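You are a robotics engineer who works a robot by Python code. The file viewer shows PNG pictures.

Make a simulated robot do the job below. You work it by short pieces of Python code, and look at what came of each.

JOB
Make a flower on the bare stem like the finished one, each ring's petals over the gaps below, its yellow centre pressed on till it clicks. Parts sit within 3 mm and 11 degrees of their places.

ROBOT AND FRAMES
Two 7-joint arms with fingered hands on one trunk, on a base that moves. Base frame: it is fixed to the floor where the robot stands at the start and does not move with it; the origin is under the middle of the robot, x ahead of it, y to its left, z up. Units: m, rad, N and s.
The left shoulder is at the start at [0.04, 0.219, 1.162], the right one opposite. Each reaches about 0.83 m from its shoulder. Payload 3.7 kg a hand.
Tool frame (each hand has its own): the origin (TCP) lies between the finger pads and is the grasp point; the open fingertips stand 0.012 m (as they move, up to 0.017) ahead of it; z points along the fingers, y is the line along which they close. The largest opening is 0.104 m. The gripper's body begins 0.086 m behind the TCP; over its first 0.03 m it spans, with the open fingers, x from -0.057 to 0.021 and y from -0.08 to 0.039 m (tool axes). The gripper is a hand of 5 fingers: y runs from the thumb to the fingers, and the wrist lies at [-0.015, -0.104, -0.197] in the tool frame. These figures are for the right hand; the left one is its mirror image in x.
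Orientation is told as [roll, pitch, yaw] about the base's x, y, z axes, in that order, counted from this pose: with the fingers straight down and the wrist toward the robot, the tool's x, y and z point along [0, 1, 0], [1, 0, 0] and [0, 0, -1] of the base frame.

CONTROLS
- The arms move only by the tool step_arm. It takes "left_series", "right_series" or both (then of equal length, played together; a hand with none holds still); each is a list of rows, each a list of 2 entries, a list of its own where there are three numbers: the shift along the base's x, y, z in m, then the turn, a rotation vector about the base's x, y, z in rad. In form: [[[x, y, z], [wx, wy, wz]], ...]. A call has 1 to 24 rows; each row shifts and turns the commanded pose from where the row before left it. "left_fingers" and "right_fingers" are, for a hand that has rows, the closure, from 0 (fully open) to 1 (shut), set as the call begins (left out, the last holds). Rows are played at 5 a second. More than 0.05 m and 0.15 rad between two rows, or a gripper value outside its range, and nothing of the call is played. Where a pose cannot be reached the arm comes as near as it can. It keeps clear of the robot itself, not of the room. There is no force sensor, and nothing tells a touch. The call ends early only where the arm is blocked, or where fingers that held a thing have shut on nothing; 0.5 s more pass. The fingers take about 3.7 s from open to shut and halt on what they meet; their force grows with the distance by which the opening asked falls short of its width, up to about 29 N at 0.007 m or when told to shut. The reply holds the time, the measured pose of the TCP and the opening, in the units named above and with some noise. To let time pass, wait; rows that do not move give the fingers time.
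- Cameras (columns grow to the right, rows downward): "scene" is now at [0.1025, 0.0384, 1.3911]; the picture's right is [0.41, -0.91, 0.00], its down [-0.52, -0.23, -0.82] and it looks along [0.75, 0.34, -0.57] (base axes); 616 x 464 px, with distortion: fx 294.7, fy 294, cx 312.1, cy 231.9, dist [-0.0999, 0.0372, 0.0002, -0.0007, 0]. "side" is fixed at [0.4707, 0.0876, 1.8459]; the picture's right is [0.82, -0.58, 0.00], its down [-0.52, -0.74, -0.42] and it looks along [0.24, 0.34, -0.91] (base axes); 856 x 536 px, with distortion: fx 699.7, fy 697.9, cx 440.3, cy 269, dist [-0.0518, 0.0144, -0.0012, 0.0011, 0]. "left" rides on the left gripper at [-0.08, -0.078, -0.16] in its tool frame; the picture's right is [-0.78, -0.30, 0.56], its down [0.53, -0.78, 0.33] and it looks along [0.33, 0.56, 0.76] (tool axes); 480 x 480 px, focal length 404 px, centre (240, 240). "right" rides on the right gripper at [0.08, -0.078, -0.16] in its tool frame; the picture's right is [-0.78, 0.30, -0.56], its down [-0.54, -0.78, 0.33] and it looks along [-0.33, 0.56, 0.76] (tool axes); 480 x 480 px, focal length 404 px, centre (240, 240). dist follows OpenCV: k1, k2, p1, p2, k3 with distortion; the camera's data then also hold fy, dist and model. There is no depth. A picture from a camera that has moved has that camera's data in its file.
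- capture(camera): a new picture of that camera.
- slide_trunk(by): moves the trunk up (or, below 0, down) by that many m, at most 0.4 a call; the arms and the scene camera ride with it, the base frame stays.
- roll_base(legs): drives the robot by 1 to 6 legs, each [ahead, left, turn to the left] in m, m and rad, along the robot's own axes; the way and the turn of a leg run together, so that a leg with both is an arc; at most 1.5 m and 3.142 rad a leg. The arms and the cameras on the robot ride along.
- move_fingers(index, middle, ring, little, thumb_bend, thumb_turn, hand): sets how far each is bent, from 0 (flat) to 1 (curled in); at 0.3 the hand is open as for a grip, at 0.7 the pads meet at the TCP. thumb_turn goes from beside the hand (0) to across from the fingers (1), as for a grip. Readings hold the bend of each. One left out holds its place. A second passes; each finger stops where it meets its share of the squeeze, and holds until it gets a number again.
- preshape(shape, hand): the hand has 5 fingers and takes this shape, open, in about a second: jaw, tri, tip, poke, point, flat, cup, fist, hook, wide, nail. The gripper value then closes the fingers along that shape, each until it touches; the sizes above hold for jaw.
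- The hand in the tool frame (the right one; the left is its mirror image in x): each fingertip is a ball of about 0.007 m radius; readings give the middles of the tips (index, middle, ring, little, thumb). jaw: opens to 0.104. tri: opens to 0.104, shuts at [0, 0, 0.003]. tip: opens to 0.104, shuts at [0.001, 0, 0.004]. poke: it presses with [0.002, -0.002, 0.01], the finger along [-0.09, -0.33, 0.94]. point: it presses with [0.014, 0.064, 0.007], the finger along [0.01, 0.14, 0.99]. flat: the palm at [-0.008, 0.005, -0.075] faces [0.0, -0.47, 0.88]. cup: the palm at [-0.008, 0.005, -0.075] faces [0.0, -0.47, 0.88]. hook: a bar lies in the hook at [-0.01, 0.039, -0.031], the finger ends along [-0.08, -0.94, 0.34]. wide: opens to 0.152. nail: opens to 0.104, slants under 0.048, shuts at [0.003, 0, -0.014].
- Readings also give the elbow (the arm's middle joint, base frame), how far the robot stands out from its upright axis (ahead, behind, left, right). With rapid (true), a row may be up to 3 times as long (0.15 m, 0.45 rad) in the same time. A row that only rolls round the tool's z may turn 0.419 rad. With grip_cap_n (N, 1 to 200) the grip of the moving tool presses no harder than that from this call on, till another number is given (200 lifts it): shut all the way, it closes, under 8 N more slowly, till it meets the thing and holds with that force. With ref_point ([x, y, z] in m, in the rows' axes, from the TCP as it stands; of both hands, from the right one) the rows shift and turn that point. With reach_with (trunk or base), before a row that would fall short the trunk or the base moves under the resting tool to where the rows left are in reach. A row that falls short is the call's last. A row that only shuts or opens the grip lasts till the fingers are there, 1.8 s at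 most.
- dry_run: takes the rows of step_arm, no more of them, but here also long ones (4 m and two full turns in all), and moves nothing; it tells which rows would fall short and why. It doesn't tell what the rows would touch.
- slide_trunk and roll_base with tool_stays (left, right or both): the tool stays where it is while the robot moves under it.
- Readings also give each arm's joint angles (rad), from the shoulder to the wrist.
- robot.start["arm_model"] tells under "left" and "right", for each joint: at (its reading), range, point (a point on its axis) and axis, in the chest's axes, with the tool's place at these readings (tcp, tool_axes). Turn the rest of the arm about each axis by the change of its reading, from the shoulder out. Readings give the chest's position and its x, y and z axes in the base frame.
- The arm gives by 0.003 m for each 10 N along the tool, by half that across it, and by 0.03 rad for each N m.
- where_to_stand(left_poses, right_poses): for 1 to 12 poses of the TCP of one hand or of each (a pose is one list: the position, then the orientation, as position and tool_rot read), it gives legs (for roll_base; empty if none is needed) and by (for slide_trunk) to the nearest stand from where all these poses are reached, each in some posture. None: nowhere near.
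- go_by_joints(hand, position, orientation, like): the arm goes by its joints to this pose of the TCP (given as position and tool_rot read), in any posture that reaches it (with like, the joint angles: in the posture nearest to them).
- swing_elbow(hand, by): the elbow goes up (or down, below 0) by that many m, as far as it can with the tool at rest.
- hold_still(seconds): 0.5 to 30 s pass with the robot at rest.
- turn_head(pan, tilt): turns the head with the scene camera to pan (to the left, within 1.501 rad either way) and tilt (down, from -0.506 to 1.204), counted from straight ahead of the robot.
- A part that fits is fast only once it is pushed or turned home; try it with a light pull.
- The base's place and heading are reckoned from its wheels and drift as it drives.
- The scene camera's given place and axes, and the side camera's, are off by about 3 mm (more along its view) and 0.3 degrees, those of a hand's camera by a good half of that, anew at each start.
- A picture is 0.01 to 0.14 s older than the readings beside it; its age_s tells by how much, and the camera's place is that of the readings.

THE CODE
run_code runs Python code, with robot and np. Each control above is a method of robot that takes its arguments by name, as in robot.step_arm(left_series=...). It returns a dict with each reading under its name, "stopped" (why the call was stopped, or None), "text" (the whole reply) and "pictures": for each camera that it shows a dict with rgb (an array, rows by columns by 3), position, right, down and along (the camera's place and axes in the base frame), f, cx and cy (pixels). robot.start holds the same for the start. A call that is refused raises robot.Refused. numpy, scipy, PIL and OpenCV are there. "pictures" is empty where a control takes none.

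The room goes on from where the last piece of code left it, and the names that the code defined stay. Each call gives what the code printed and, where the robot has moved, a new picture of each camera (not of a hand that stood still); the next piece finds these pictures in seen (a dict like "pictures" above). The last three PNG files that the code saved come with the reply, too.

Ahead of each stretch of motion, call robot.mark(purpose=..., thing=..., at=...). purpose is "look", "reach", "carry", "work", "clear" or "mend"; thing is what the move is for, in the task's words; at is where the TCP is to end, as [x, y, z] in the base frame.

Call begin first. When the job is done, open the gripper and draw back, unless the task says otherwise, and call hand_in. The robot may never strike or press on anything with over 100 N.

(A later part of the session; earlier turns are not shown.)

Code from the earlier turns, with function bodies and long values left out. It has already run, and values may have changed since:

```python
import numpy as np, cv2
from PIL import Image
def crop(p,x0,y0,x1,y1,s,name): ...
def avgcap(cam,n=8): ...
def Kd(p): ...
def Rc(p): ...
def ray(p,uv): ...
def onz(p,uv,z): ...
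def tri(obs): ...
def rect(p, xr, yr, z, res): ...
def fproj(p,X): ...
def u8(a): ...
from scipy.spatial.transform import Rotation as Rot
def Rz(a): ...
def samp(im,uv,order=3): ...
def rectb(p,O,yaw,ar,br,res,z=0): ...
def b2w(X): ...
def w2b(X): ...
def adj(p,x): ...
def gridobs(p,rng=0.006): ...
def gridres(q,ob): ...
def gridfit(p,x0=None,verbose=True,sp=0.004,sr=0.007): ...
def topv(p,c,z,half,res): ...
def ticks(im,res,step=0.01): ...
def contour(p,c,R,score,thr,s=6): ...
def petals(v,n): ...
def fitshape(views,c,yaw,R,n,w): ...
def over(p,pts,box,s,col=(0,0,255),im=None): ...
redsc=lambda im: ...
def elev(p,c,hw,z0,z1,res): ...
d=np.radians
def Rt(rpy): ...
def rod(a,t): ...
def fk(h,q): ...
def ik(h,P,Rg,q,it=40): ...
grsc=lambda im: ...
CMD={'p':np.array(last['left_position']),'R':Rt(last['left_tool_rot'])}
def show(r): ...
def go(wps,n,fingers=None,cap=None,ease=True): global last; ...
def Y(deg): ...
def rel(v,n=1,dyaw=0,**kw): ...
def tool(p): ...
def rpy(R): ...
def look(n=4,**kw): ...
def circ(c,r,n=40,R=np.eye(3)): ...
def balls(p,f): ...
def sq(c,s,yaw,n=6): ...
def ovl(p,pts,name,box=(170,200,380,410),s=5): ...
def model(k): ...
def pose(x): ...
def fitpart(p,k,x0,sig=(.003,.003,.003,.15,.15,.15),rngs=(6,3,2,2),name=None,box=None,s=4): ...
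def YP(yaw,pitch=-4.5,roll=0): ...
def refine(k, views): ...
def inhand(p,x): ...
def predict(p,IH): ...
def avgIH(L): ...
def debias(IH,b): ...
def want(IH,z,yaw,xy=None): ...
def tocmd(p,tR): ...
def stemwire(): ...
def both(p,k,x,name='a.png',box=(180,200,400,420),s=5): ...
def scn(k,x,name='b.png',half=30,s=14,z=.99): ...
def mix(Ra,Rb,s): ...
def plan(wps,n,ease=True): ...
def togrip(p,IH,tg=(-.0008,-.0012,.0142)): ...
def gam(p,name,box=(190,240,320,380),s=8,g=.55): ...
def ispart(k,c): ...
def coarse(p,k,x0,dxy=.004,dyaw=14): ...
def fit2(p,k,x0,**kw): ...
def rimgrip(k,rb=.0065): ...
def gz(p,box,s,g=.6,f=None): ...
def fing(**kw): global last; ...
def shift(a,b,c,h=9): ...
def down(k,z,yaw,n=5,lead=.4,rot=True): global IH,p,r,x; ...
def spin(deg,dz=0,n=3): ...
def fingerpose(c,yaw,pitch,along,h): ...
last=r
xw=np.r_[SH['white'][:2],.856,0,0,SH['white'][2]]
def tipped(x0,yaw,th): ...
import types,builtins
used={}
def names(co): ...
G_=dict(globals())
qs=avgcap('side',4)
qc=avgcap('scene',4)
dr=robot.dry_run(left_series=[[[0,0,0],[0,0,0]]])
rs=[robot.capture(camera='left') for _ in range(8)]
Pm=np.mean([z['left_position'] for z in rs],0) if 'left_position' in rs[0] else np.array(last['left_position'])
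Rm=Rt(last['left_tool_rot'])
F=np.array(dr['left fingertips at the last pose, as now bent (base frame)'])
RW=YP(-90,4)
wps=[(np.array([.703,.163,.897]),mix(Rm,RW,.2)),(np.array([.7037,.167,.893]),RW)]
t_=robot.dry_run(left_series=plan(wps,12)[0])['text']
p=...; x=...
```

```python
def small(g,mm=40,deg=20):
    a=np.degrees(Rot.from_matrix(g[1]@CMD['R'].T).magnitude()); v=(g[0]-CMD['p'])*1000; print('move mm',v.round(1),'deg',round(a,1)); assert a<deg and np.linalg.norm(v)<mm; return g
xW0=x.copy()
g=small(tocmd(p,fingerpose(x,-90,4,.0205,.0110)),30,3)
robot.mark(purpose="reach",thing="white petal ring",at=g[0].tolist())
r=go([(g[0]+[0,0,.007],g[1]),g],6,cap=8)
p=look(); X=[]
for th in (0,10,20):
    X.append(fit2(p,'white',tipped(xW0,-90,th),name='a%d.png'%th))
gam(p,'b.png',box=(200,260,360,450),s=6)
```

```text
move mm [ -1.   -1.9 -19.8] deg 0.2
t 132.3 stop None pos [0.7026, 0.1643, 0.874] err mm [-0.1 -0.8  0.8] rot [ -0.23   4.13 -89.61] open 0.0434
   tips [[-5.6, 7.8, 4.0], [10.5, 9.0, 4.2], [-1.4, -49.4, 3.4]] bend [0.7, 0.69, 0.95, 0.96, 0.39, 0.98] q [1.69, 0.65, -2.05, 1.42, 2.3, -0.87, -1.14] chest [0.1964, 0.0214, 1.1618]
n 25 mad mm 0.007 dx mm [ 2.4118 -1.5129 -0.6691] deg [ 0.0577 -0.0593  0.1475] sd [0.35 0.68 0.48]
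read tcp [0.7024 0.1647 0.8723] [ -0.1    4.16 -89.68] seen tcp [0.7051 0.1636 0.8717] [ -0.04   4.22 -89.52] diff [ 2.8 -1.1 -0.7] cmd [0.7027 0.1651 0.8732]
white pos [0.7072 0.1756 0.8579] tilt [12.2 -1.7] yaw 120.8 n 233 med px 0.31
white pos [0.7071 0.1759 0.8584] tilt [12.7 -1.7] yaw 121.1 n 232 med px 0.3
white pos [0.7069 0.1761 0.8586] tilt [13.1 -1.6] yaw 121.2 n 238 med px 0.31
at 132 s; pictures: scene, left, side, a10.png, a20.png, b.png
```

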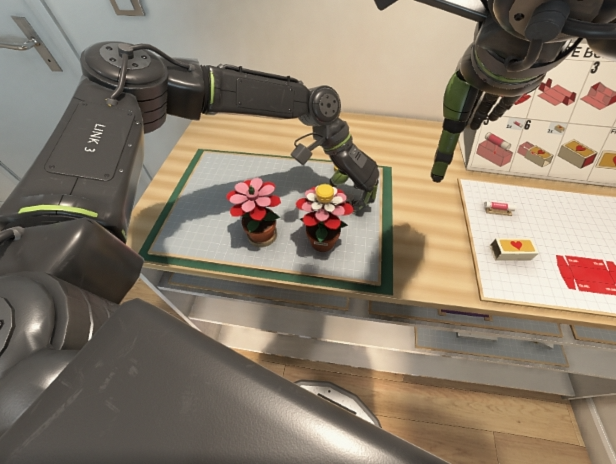

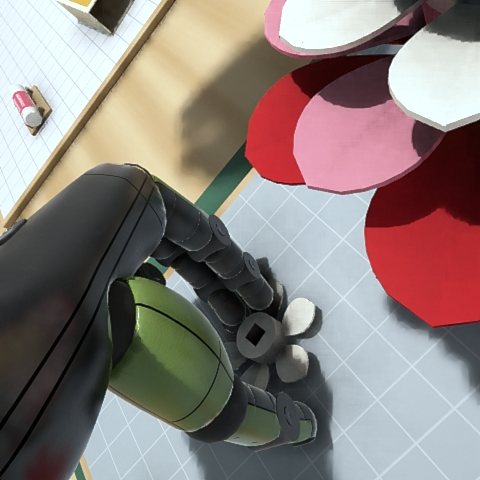

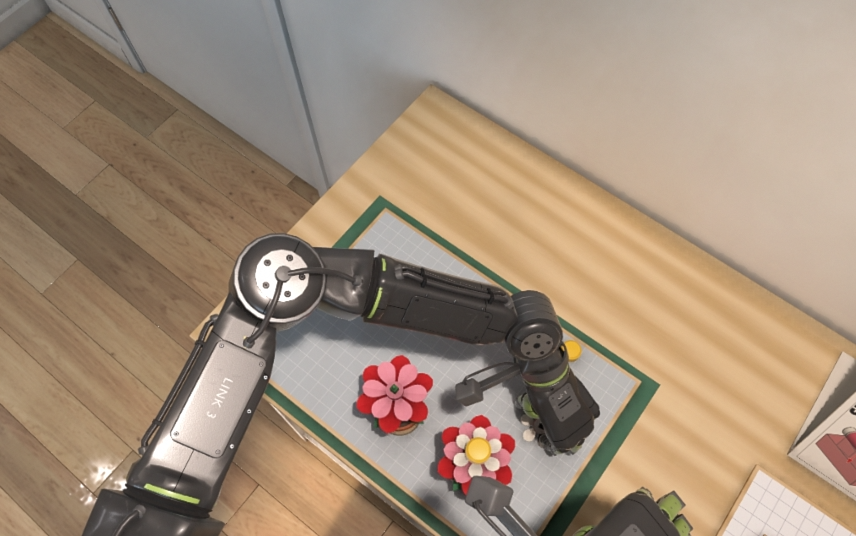

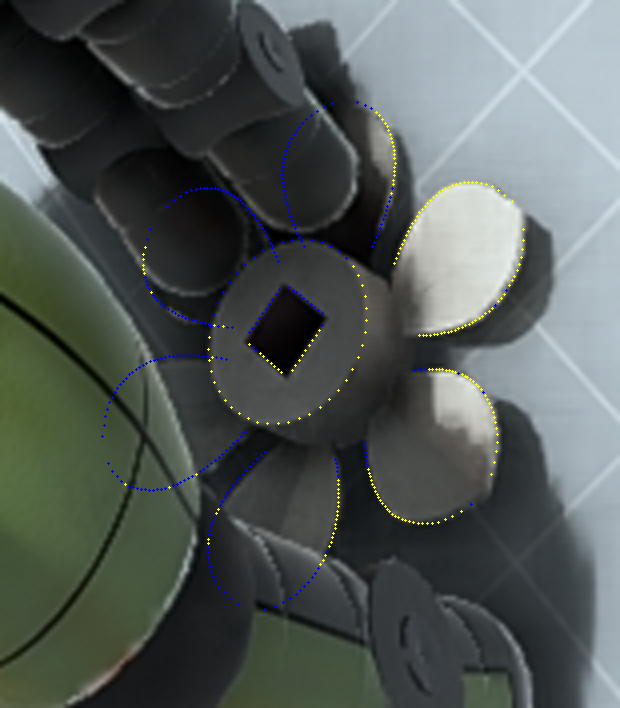

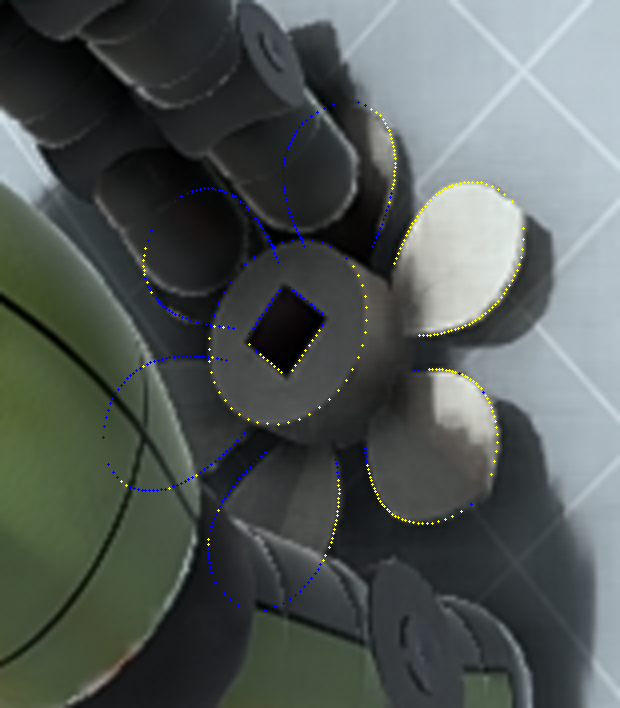

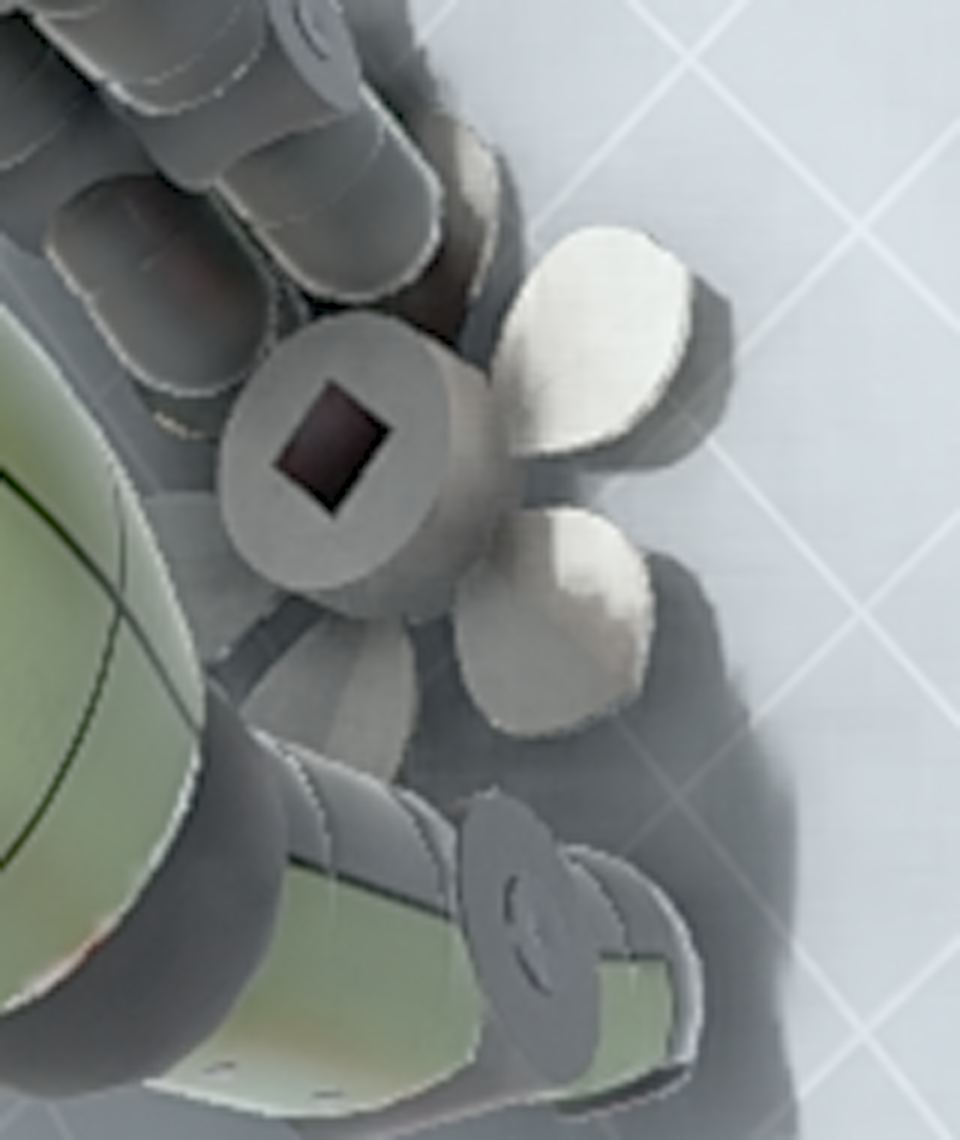

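```python
x=X[2]; IH=inhand(p,x)
def gapf(pt): return (Rz(d(30))@(IH[1].T@(np.array(pt)-IH[0]))*1000).round(1)   # x along the thumb's gap
for f_ in np.array(last['left_fingertips'])[[0,1,4]]: print(gapf(f_))
for yy in (-.040,-.037,-.034): print(yy,gapf([-.0015,yy,.003]))
print(p['rgbf'][335,250],p['rgbf'][365,290],p['rgbf'][345,258],p['rgbf'][310,228],p['rgbf'][400,330])
```

```text
part in tool mm [  1.9 -11.5  13.9] axis [-0.03   0.153 -0.988] tips in part [[-11.4, 15.1, 13.0], [-20.7, 1.9, 12.5], [35.1, -17.4, 4.7]]
[-17.4   7.4  13. ]
[-18.9  -8.7  12.5]
[39.1  2.5  4.7]
-0.04 [29.9  2.7  6.5]
-0.037 [26.9  2.7  7. ]
-0.034 [24.   2.8  7.5]
[14.25 10.5  11.75] [71.75 73.75 71.  ] [81.25 83.75 82.75] [26.5  26.25 27.  ] [72.   79.25 84.  ]
at 132 s; pictures: none, as the robot has not moved
```

```python
_isp=ispart
def ispart(k,c):
    if k=='white':
        R_,G_,B_=c[...,0],c[...,1],c[...,2]; return (R_>38)&(R_>0.92*B_)&(B_>0.8*R_)&(G_>0.85*R_)&(G_<1.15*R_)
    return _isp(k,c)
t_,R_=tool(p); f_=np.array(last['left_fingertips'])[:2].mean(0)
Rn=YP(-93,1.5); g=small(tocmd(p,(t_+R_@f_-Rn@f_+[.001,0,0],Rn)),5,6)
r=go([g],2)
p=look(); x=fit2(p,'white',x,name='a.png'); IH=inhand(p,x)
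for f_ in np.array(last['left_fingertips'])[[0,1,4]]: print(gapf(f_))
for yy in (-.040,-.037,-.034): print(yy,gapf([-.003,yy,.003]))
```

```text
move mm [ 1.5  0.4 -0.4] deg 4.4
t 133.2 stop None pos [0.7042, 0.1649, 0.8744] err mm [ 0.  -0.5  1.6] rot [  0.23   1.15 -93.22] open 0.0434
   tips [[-5.6, 7.8, 4.0], [10.5, 9.0, 4.2], [-1.4, -49.4, 3.4]] bend [0.7, 0.69, 0.95, 0.96, 0.39, 0.98] q [1.64, 0.67, -1.99, 1.38, 2.34, -0.92, -1.27] chest [0.1965, 0.0215, 1.1618]
n 37 mad mm 0.005 dx mm [ 2.6224 -2.4004 -2.7241] deg [ 0.0501 -0.2092  0.1564] sd [0.26 0.5  0.42]
read tcp [0.7036 0.1662 0.8739] [  0.22   1.12 -93.32] seen tcp [0.707  0.1641 0.8714] [  0.43   1.19 -93.16] diff [ 3.4 -2.1 -2.5] cmd [0.7042 0.1654 0.8728]
white pos [0.7074 0.1774 0.8586] tilt [12.9 -0.1] yaw 119.9 n 337 med px 0.26
part in tool mm [ -0.4 -13.   13.1] axis [ 0.018  0.203 -0.979] tips in part [[-12.6, 14.6, 13.0], [-22.4, 1.8, 13.3], [32.1, -19.6, 2.1]]
[-18.2   6.3  13. ]
[-20.3  -9.7  13.3]
[37.6 -0.9  2.1]
-0.04 [28.6  1.2  4.3]
-0.037 [25.6  1.4  4.9]
-0.034 [22.7  1.5  5.6]
at 133 s; pictures: scene, left, side, a.png
```

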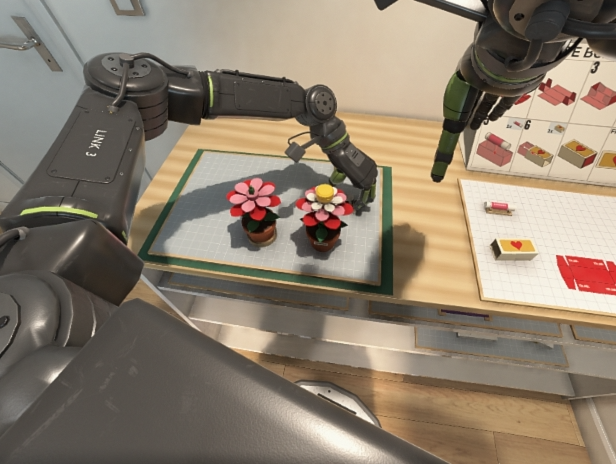

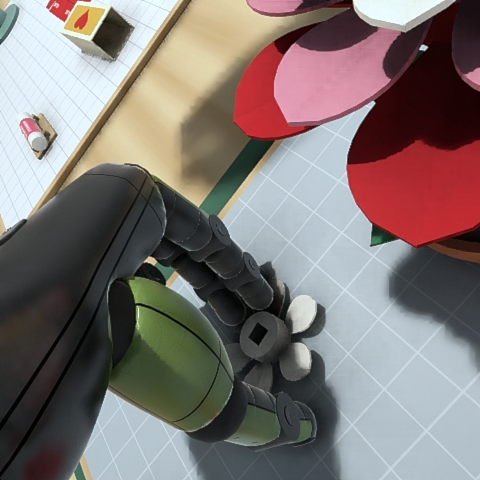

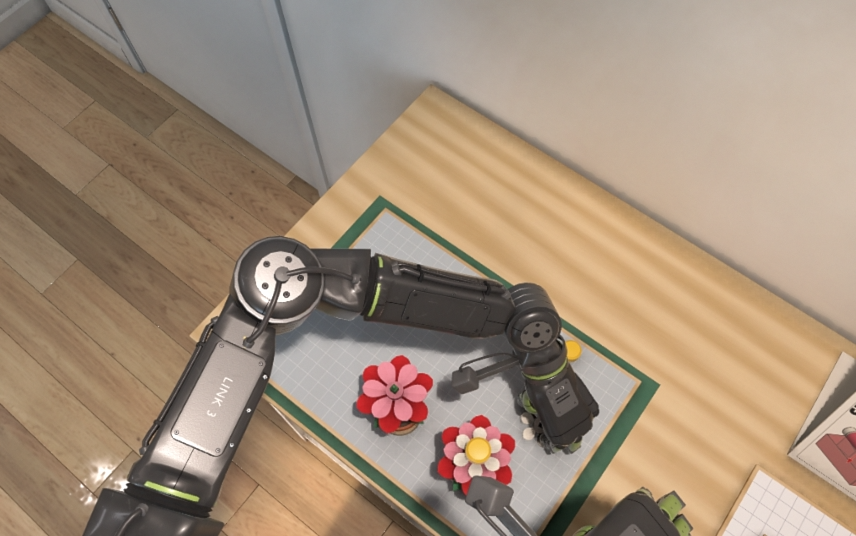

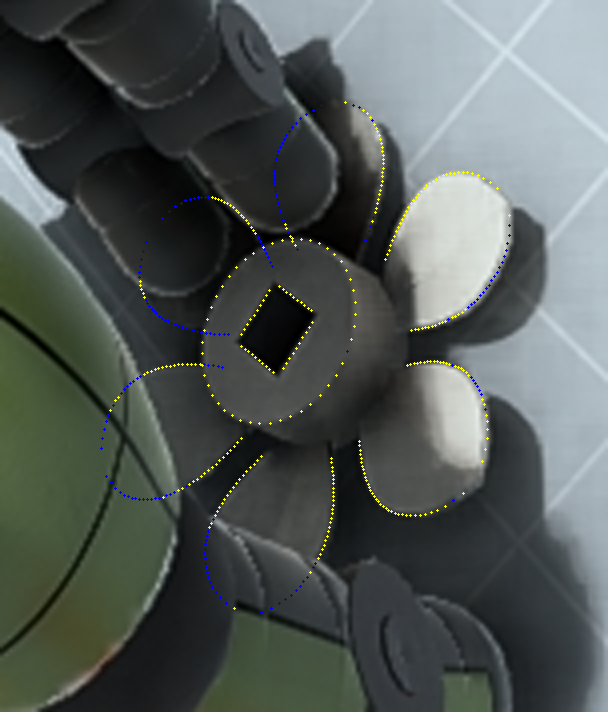

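```python
fing(thumb_bend=0.533)
last=robot.hold_still(seconds=0.6); show(last)
p=look(); x=fit2(p,'white',x,name='a.png'); IH=inhand(p,x)
for f_ in np.array(last['left_fingertips'])[[0,1,4]]: print(gapf(f_))
gam(p,'b.png',box=(200,260,360,450),s=6)
```

```text
t 134.6 stop None pos [0.7046, 0.1639, 0.8745] err mm [ 0.4 -1.5  1.7] rot [  0.23   1.15 -93.11] open 0.0254
   tips [[-7.9, 9.9, 5.2], [10.5, 9.0, 4.2], [-1.4, -31.3, 3.4]] bend [0.66, 0.68, 0.95, 0.96, 0.55, 1.0] q [1.65, 0.67, -1.99, 1.38, 2.34, -0.92, -1.27] chest [0.1962, 0.0217, 1.1618]
t 135.2 stop None pos [0.7044, 0.164, 0.8745] err mm [ 0.2 -1.4  1.7] rot [  0.23   1.15 -93.11] open 0.025
   tips [[-6.4, 9.8, 4.4], [10.5, 9.0, 4.2], [-1.4, -31.3, 3.4]] bend [0.66, 0.68, 0.95, 0.96, 0.55, 1.0] q [1.64, 0.67, -1.99, 1.38, 2.34, -0.92, -1.27] chest [0.1963, 0.0214, 1.1618]
n 39 mad mm 0.006 dx mm [ 2.5308 -1.6727 -1.2117] deg [ 0.0297 -0.1498  0.112 ] sd [0.24 0.49 0.39]
read tcp [0.7041 0.1657 0.873 ] [  0.28   1.13 -93.22] seen tcp [0.7072 0.1642 0.8719] [  0.43   1.16 -93.11] diff [ 3.1 -1.4 -1.1] cmd [0.7042 0.1654 0.8728]
white pos [0.7082 0.1727 0.8568] tilt [19.3  2.4] yaw 121.6 n 224 med px 0.67
part in tool mm [ 0.4 -8.2 15.3] axis [ 0.066  0.308 -0.949] tips in part [[-7.0, 14.2, 15.4], [-15.8, -0.3, 16.5], [22.4, -12.6, 4.1]]
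[-13.2   8.8  15.4]
[-13.5  -8.1  16.5]
[25.7  0.3  4.1]
at 135 s; pictures: scene, left, side, a.png, b.png
```

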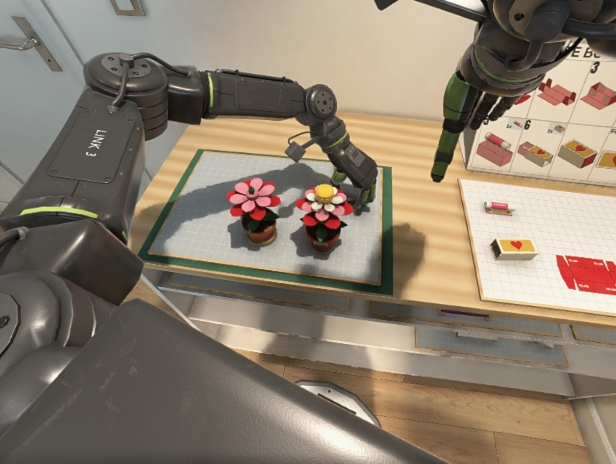

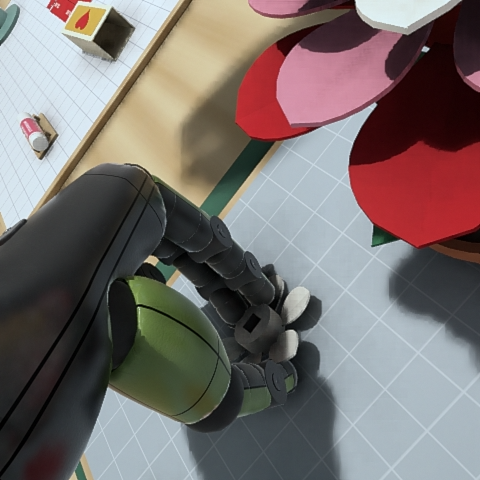

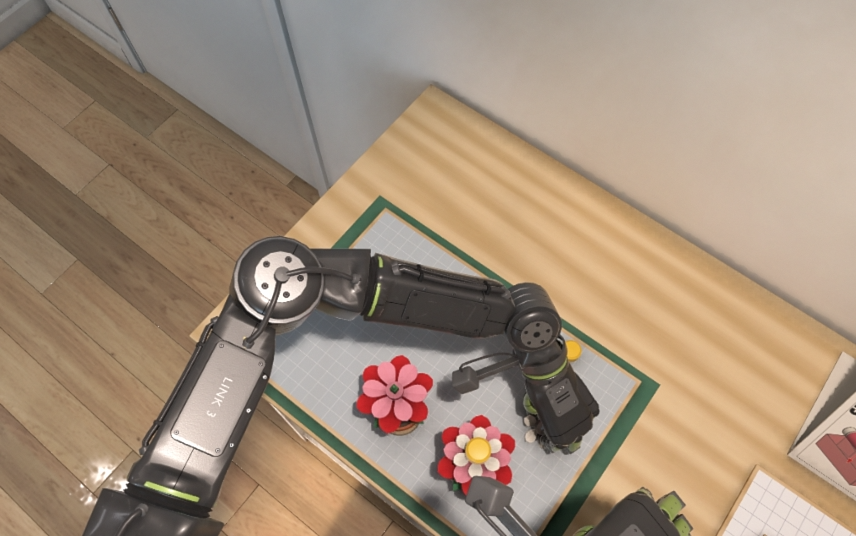

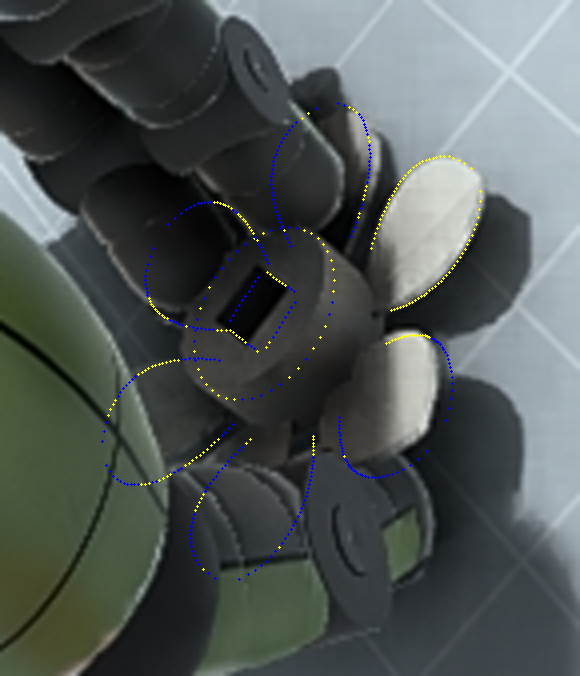

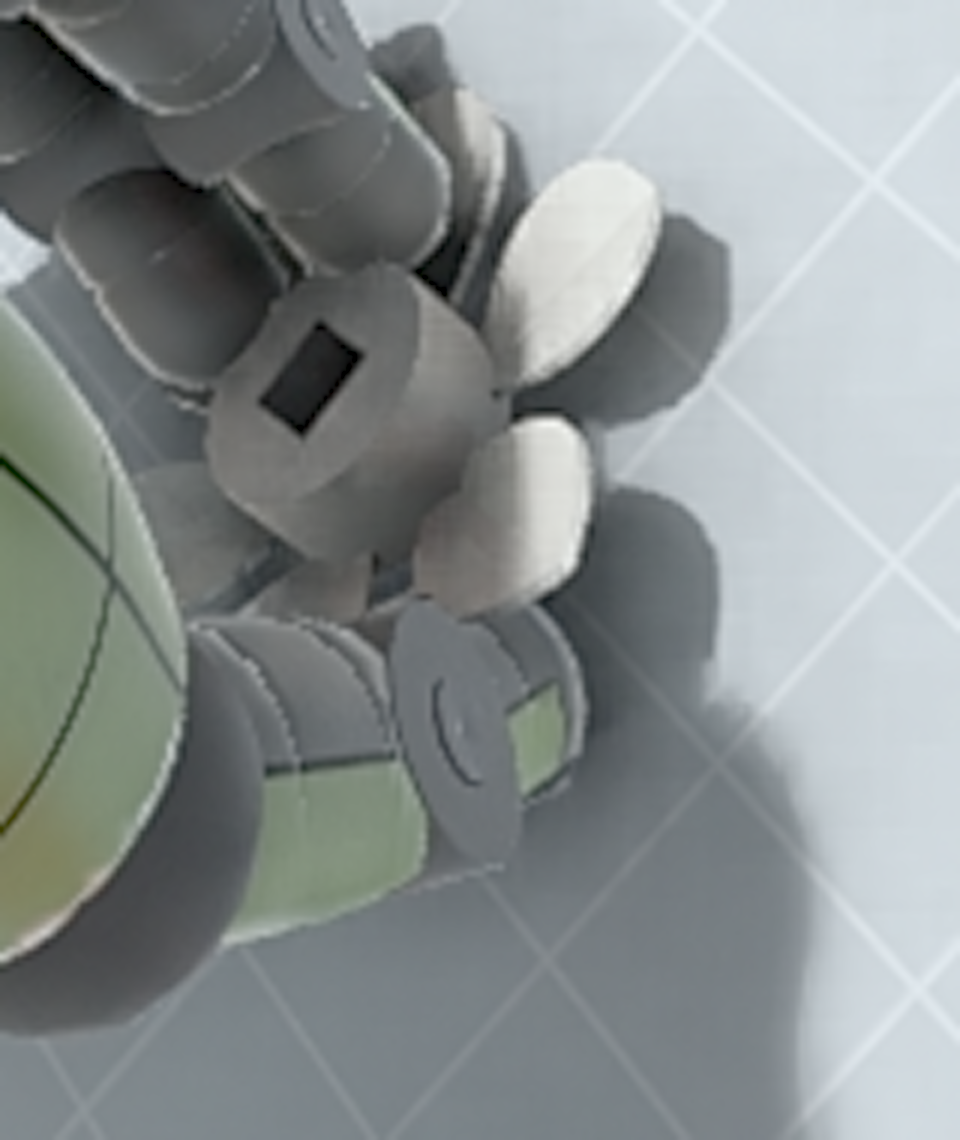

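```python
X=[]
for th in (22,26,30,35):
    x0=tipped(xW0+[0.0005,-.002,0,0,0,d(-3)],-90,th); x0[2]+=.0005
    X.append(fit2(p,'white',x0,name='a%d.png'%th))
x=X[2]; IH=inhand(p,x)
for f_ in np.array(last['left_fingertips'])[[0,1,4]]: print(gapf(f_))
R_,t_=pose(x); W_=model('white')[0]@R_.T+t_; print('lowest petal edge',W_[:,2].min(),'hub low',(circ(np.zeros(3),.011,48)@R_.T+t_)[:,2].min())
```

```text
white pos [0.7072 0.1751 0.8627] tilt [26.3 -0.7] yaw 120.8 n 322 med px 0.45
white pos [0.7071 0.1752 0.8629] tilt [26.4 -0.7] yaw 120.7 n 322 med px 0.45
white pos [0.707  0.1752 0.8631] tilt [26.5 -0.7] yaw 120.7 n 324 med px 0.45
white pos [0.7084 0.1758 0.862 ] tilt [36.1 -2.3] yaw 131.1 n 209 med px 0.53
part in tool mm [ -0.9 -10.8   9.1] axis [ 0.019  0.427 -0.904] tips in part [[-10.7, 14.0, 12.9], [-19.3, -0.5, 13.1], [17.7, -11.2, -3.6]]
[-16.3   6.8  12.9]
[-16.5 -10.1  13.1]
[20.9 -0.8 -3.6]
lowest petal edge 0.8583177773693997 hub low 0.8581762584664194
at 135 s; pictures: a26.png, a30.png, a35.png
```

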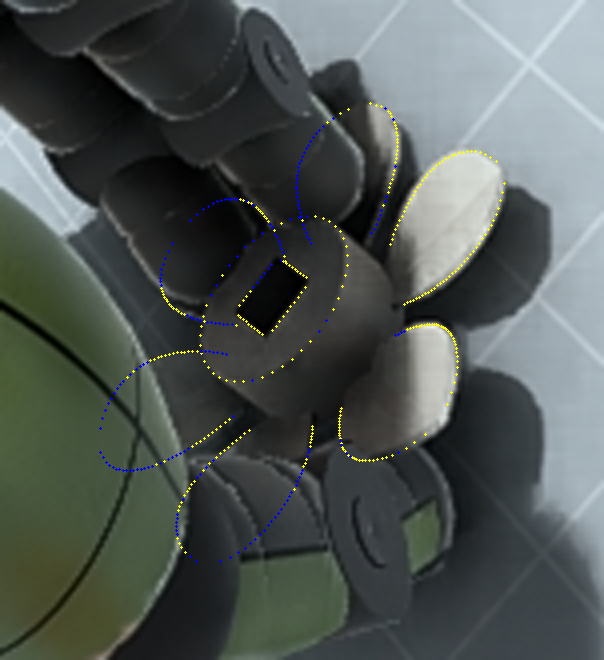

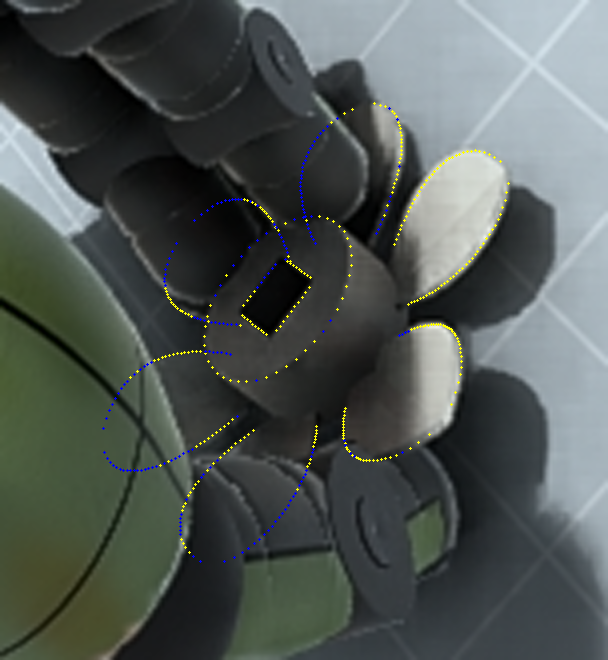

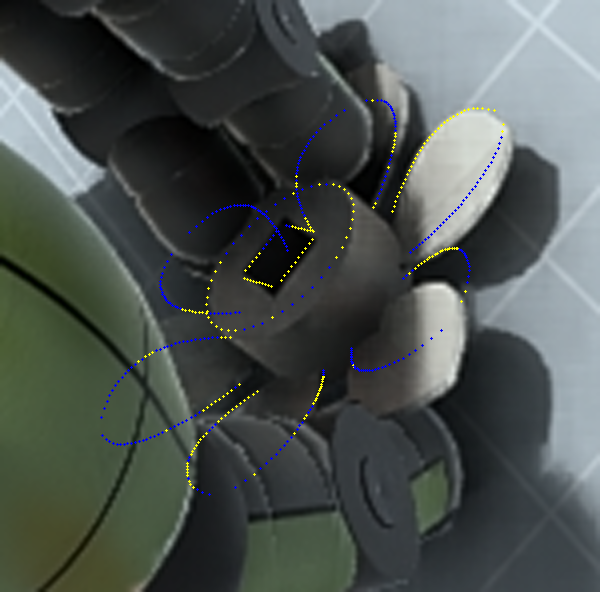

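```python
robot.mark(purpose="mend",thing="white petal ring",at=CMD['p'].tolist())
fing(thumb_bend=0.44)
p=look(); X=[]
for th in (8,14,22):
    x0=tipped(xW0+[0.0005,0,0,0,0,d(-2.5)],-90,th)
    X.append(fit2(p,'white',x0,name='a%d.png'%th))
x=X[1]; IH=inhand(p,x)
for f_ in np.array(last['left_fingertips'])[[0,1,4]]: print(gapf(f_))
for yy in (-.040,-.037,-.034): print(yy,gapf([-.002,yy,.003]))
```

```text
t 136.1 stop None pos [0.704, 0.1649, 0.8727] err mm [-0.2 -0.5 -0.1] rot [  0.23   1.26 -93.11] open 0.0362
   tips [[-5.6, 7.2, 3.6], [11.1, 7.9, 4.4], [-2.9, -42.9, 3.4]] bend [0.69, 0.69, 0.95, 0.96, 0.47, 0.99] q [1.64, 0.67, -1.99, 1.38, 2.34, -0.92, -1.27] chest [0.1964, 0.0214, 1.1618]
n 37 mad mm 0.005 dx mm [ 2.683  -0.503  -1.4659] deg [-0.0013 -0.1368  0.1225] sd [0.26 0.5  0.42]
read tcp [0.7039 0.1649 0.8725] [  0.26   1.24 -93.23] seen tcp [0.7072 0.1645 0.8712] [  0.4    1.24 -93.11] diff [ 3.2 -0.3 -1.3] cmd [0.7042 0.1654 0.8728]
white pos [0.7068 0.1771 0.8588] tilt [15.7  0.2] yaw 122.5 n 336 med px 0.28
white pos [0.7068 0.1771 0.8588] tilt [15.7  0.3] yaw 122.5 n 336 med px 0.28
white pos [0.7066 0.1774 0.8593] tilt [15.9  0.1] yaw 122.6 n 335 med px 0.28
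part in tool mm [ -1.2 -12.3  12.7] axis [ 0.026  0.248 -0.968] tips in part [[-10.8, 13.5, 13.5], [-21.2, 0.4, 13.4], [27.1, -17.0, 1.3]]
[-16.1   6.3  13.5]
[-18.5 -10.2  13.4]
[32.  -1.2  1.3]
-0.04 [29.2 -1.8  2.5]
-0.037 [26.3 -1.5  3.2]
-0.034 [23.4 -1.2  4. ]
at 136 s; pictures: scene, left, side, a8.png, a14.png, a22.png
```

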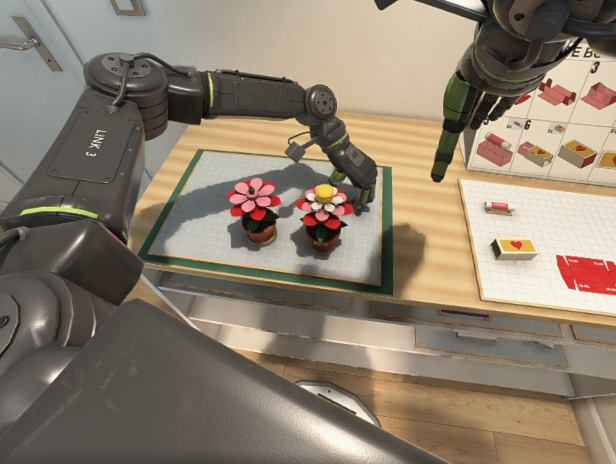

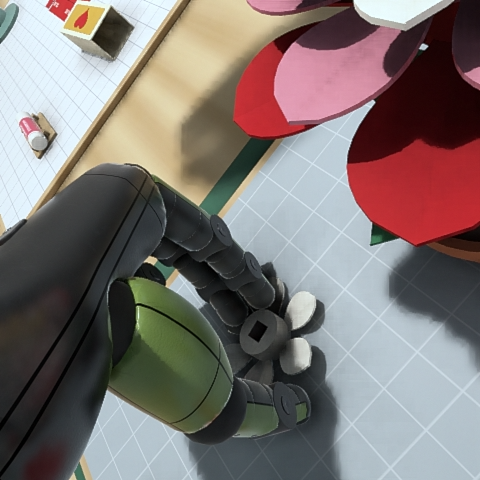

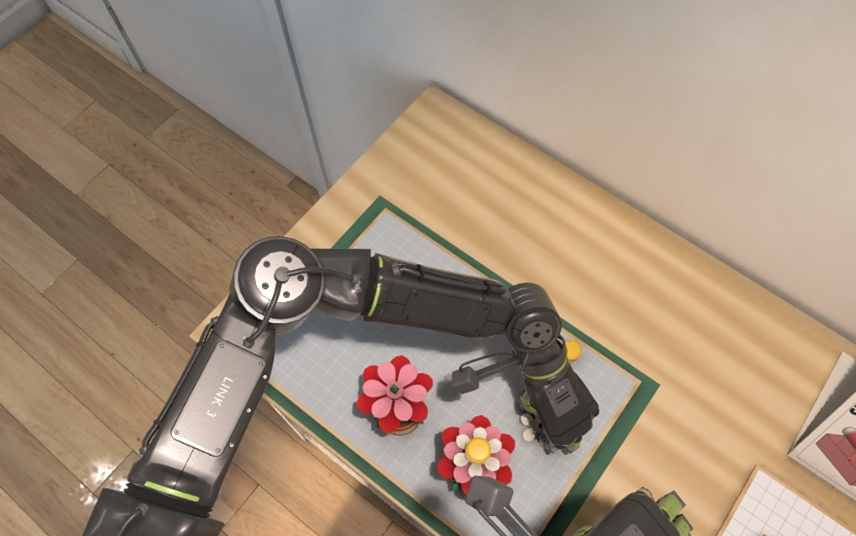

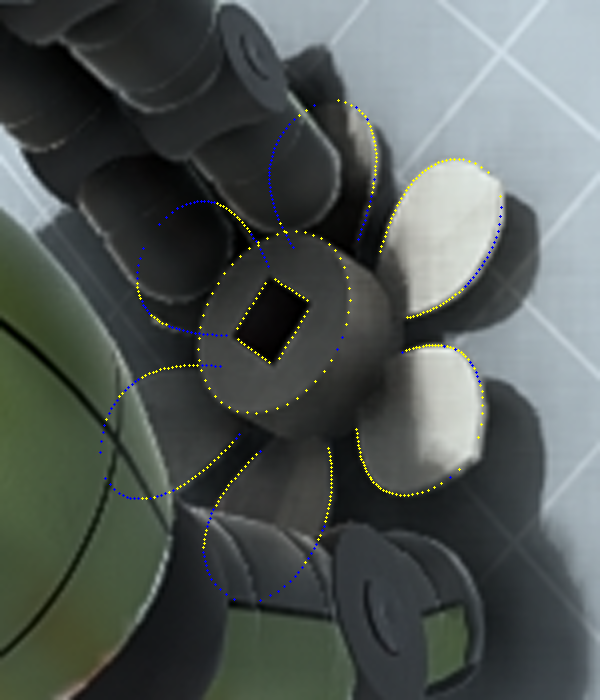

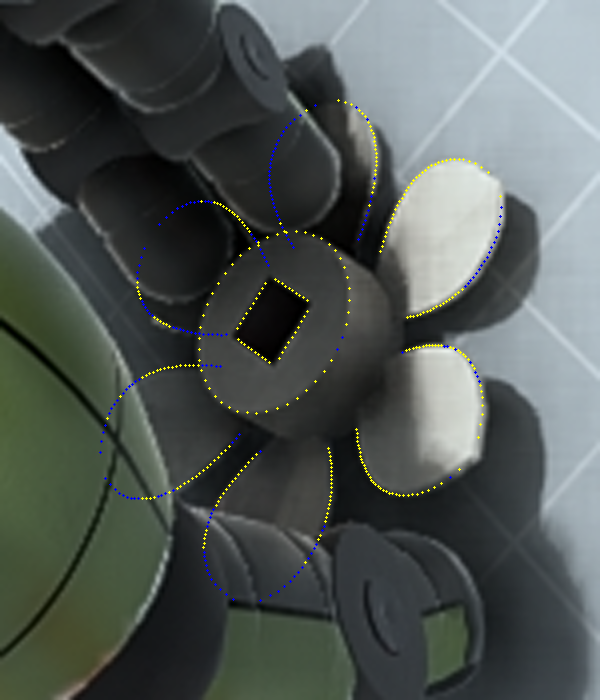

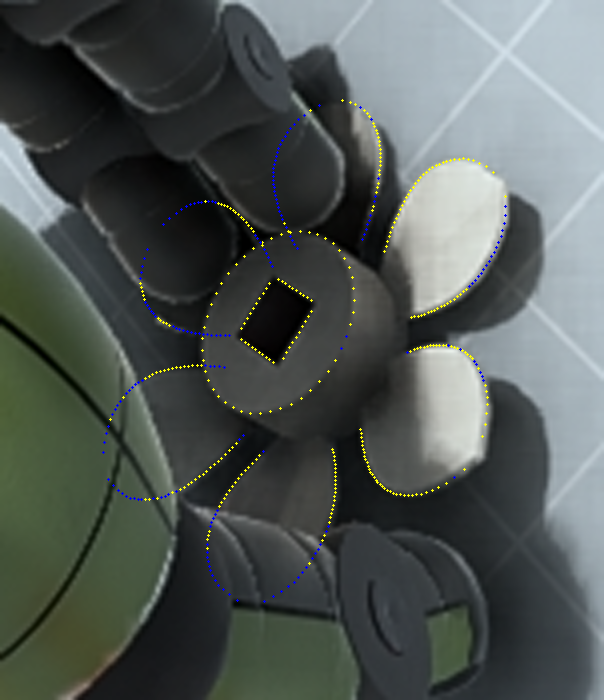

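```python
t_,R_=tool(p); f_=np.array(last['left_fingertips'])[:2].mean(0)
Rn=YP(-93,5.2); g=small(tocmd(p,(t_+R_@f_-Rn@f_+[-.0003,.0013,0],Rn)),5,6)
r=go([g],3)
p=look(); x=fit2(p,'white',x,name='a.png'); IH=inhand(p,x)
for f_ in np.array(last['left_fingertips'])[[0,1,4]]: print(gapf(f_))
for yy in (-.040,-.037,-.034): print(yy,gapf([-.002,yy,.003]))
gam(p,'b.png',box=(200,260,360,450),s=6)
```

```text
move mm [-0.3  1.   0.5] deg 4.0
t 137.7 stop None pos [0.7039, 0.1662, 0.8733] err mm [ 0.  -0.2 -0.1] rot [ -0.4    4.76 -93.33] open 0.037
   tips [[-6.4, 9.1, 3.8], [11.1, 7.9, 4.4], [-2.9, -42.9, 3.4]] bend [0.69, 0.69, 0.95, 0.96, 0.47, 0.99] q [1.67, 0.64, -2.02, 1.38, 2.3, -0.93, -1.21] chest [0.1964, 0.0212, 1.1618]
n 39 mad mm 0.003 dx mm [ 3.0409 -0.997  -1.4548] deg [-0.0181 -0.1437  0.1991] sd [0.25 0.57 0.38]
read tcp [0.7034 0.1663 0.8724] [ -0.28   4.85 -93.35] seen tcp [0.7071 0.1655 0.8711] [ -0.14   4.84 -93.14] diff [ 3.7 -0.8 -1.2] cmd [0.7039 0.1664 0.8734]
white pos [0.7075 0.1779 0.8594] tilt [19.   0.2] yaw 121.8 n 328 med px 0.23
part in tool mm [ -0.3 -11.4  12.8] axis [ 0.018  0.245 -0.969] tips in part [[-10.9, 15.3, 13.6], [-20.0, 0.3, 13.0], [28.5, -16.6, 1.3]]
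[-17.1   7.8  13.6]
[-17.5  -9.8  13. ]
[33.  -0.1  1.3]
-0.04 [30.2 -0.8  2.4]
-0.037 [27.3 -0.5  3.2]
-0.034 [24.4 -0.3  3.9]
at 138 s; pictures: scene, left, side, a.png, b.png
```

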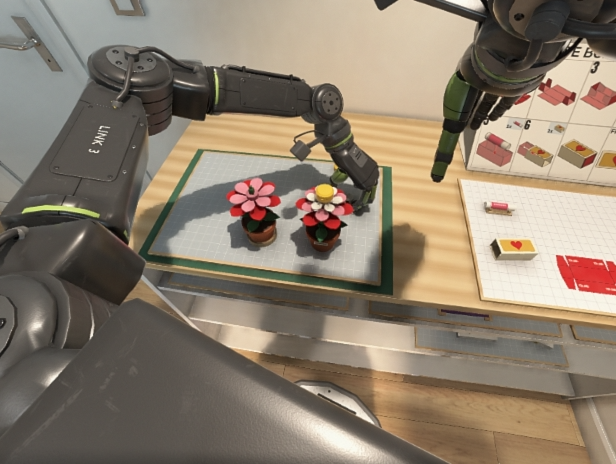

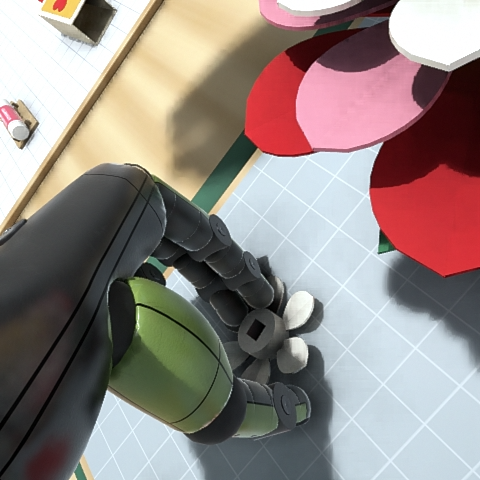

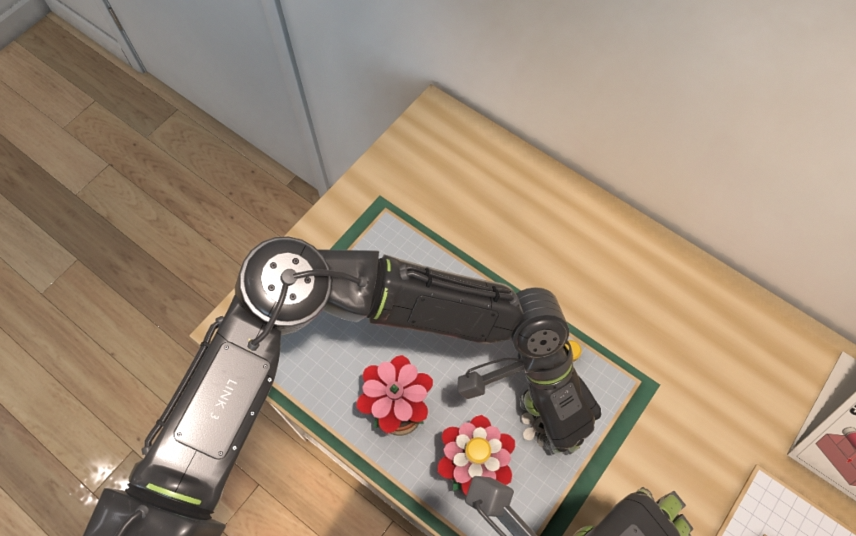

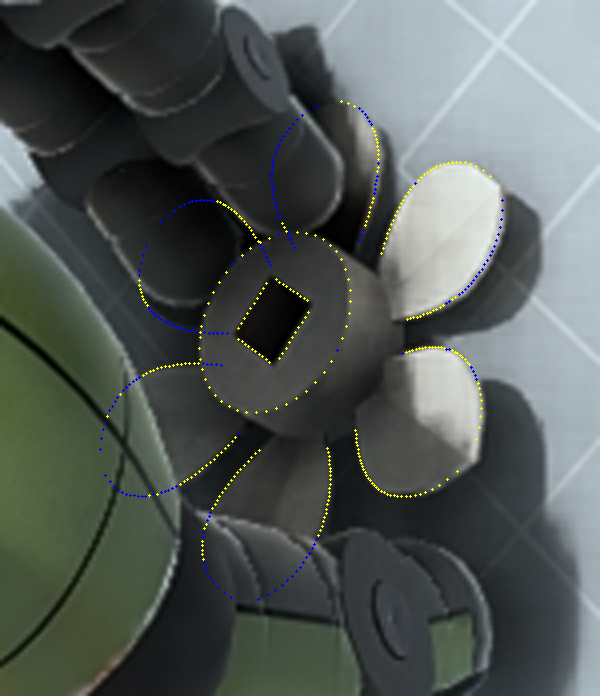

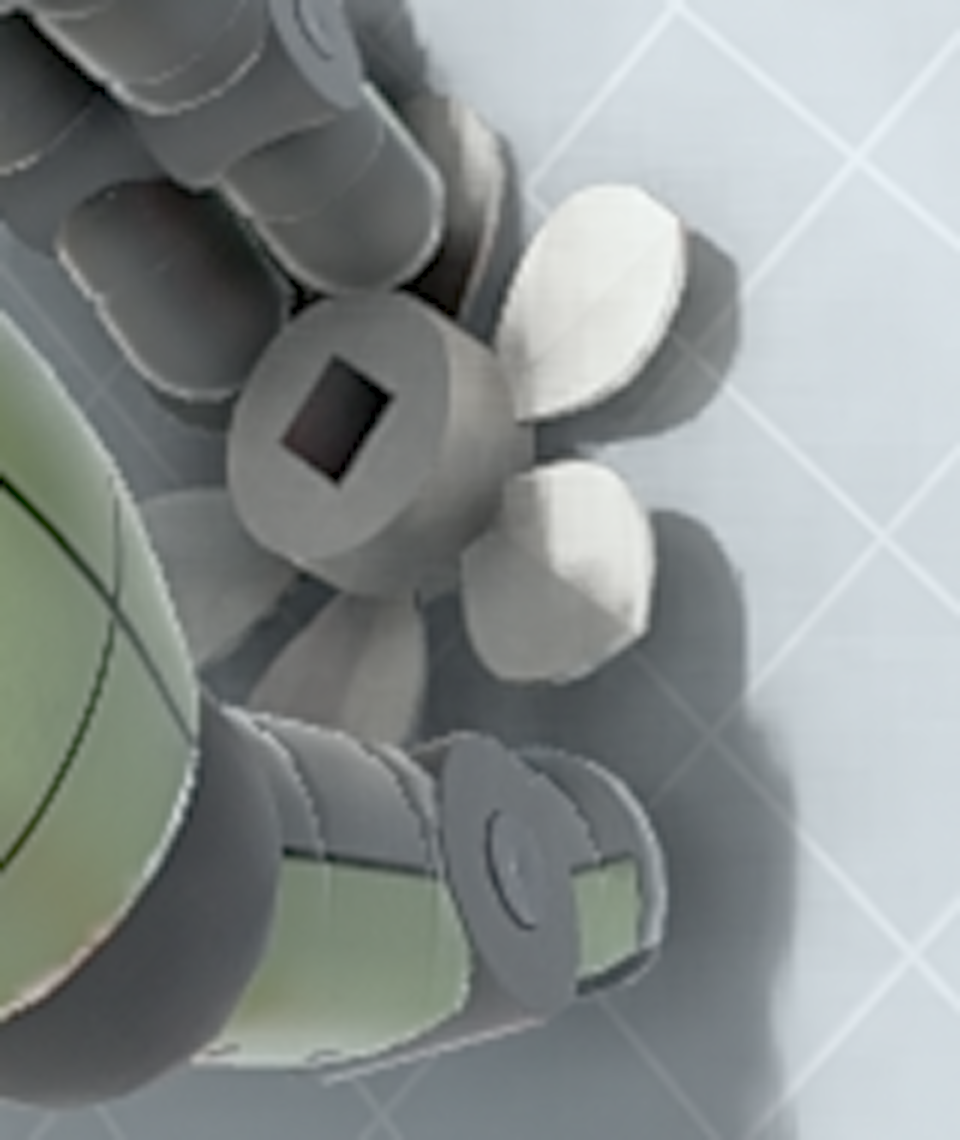

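```python
t_,R_=tool(p); f_=np.array(last['left_fingertips'])[:2].mean(0)
Rn=YP(-93,11); g=small(tocmd(p,(t_+R_@f_-Rn@f_+[0,0,.0002],Rn)),5,8)
r=go([g],3)
p=look(); x=fit2(p,'white',x,name='a.png'); IH=inhand(p,x)
for f_ in np.array(last['left_fingertips'])[[0,1,4]]: print(gapf(f_))
for yy in (-.040,-.037,-.034): print(yy,gapf([-.002,yy,.003]))
gam(p,'b.png',box=(200,260,360,450),s=6)
```

```text
move mm [-0.1 -0.6  1. ] deg 6.2
t 139.5 stop None pos [0.7036, 0.1659, 0.8742] err mm [-0.2  0.  -0.2] rot [ -0.06  11.17 -93.16] open 0.037
   tips [[-5.8, 8.3, 4.3], [11.9, 9.0, 3.3], [-2.9, -42.9, 3.4]] bend [0.69, 0.69, 0.95, 0.96, 0.47, 0.99] q [1.73, 0.59, -2.08, 1.41, 2.21, -0.93, -1.1] chest [0.1965, 0.0213, 1.1618]
n 24 mad mm 0.005 dx mm [ 2.4183 -1.4274 -2.0251] deg [ 0.0486 -0.1529  0.1029] sd [0.35 0.86 0.43]
read tcp [0.7033 0.1669 0.8735] [ -0.12  11.04 -93.18] seen tcp [0.7063 0.1657 0.8717] [  0.03  11.1  -93.05] diff [ 3.  -1.1 -1.9] cmd [0.7038 0.1659 0.8744]
white pos [0.7082 0.1803 0.8608] tilt [19.4 -2.3] yaw 116.4 n 328 med px 0.25
part in tool mm [  1.1 -12.3  13.5] axis [-0.02   0.146 -0.989] tips in part [[-13.2, 15.2, 12.2], [-22.4, 0.1, 13.0], [29.6, -12.3, 5.6]]
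[-19.    6.6  12.2]
[-19.5 -11.1  13. ]
[31.8  4.1  5.6]
-0.04 [29.   3.2  6.4]
-0.037 [26.   3.2  6.9]
-0.034 [23.   3.1  7.3]
at 139 s; pictures: scene, left, side, a.png, b.png
```

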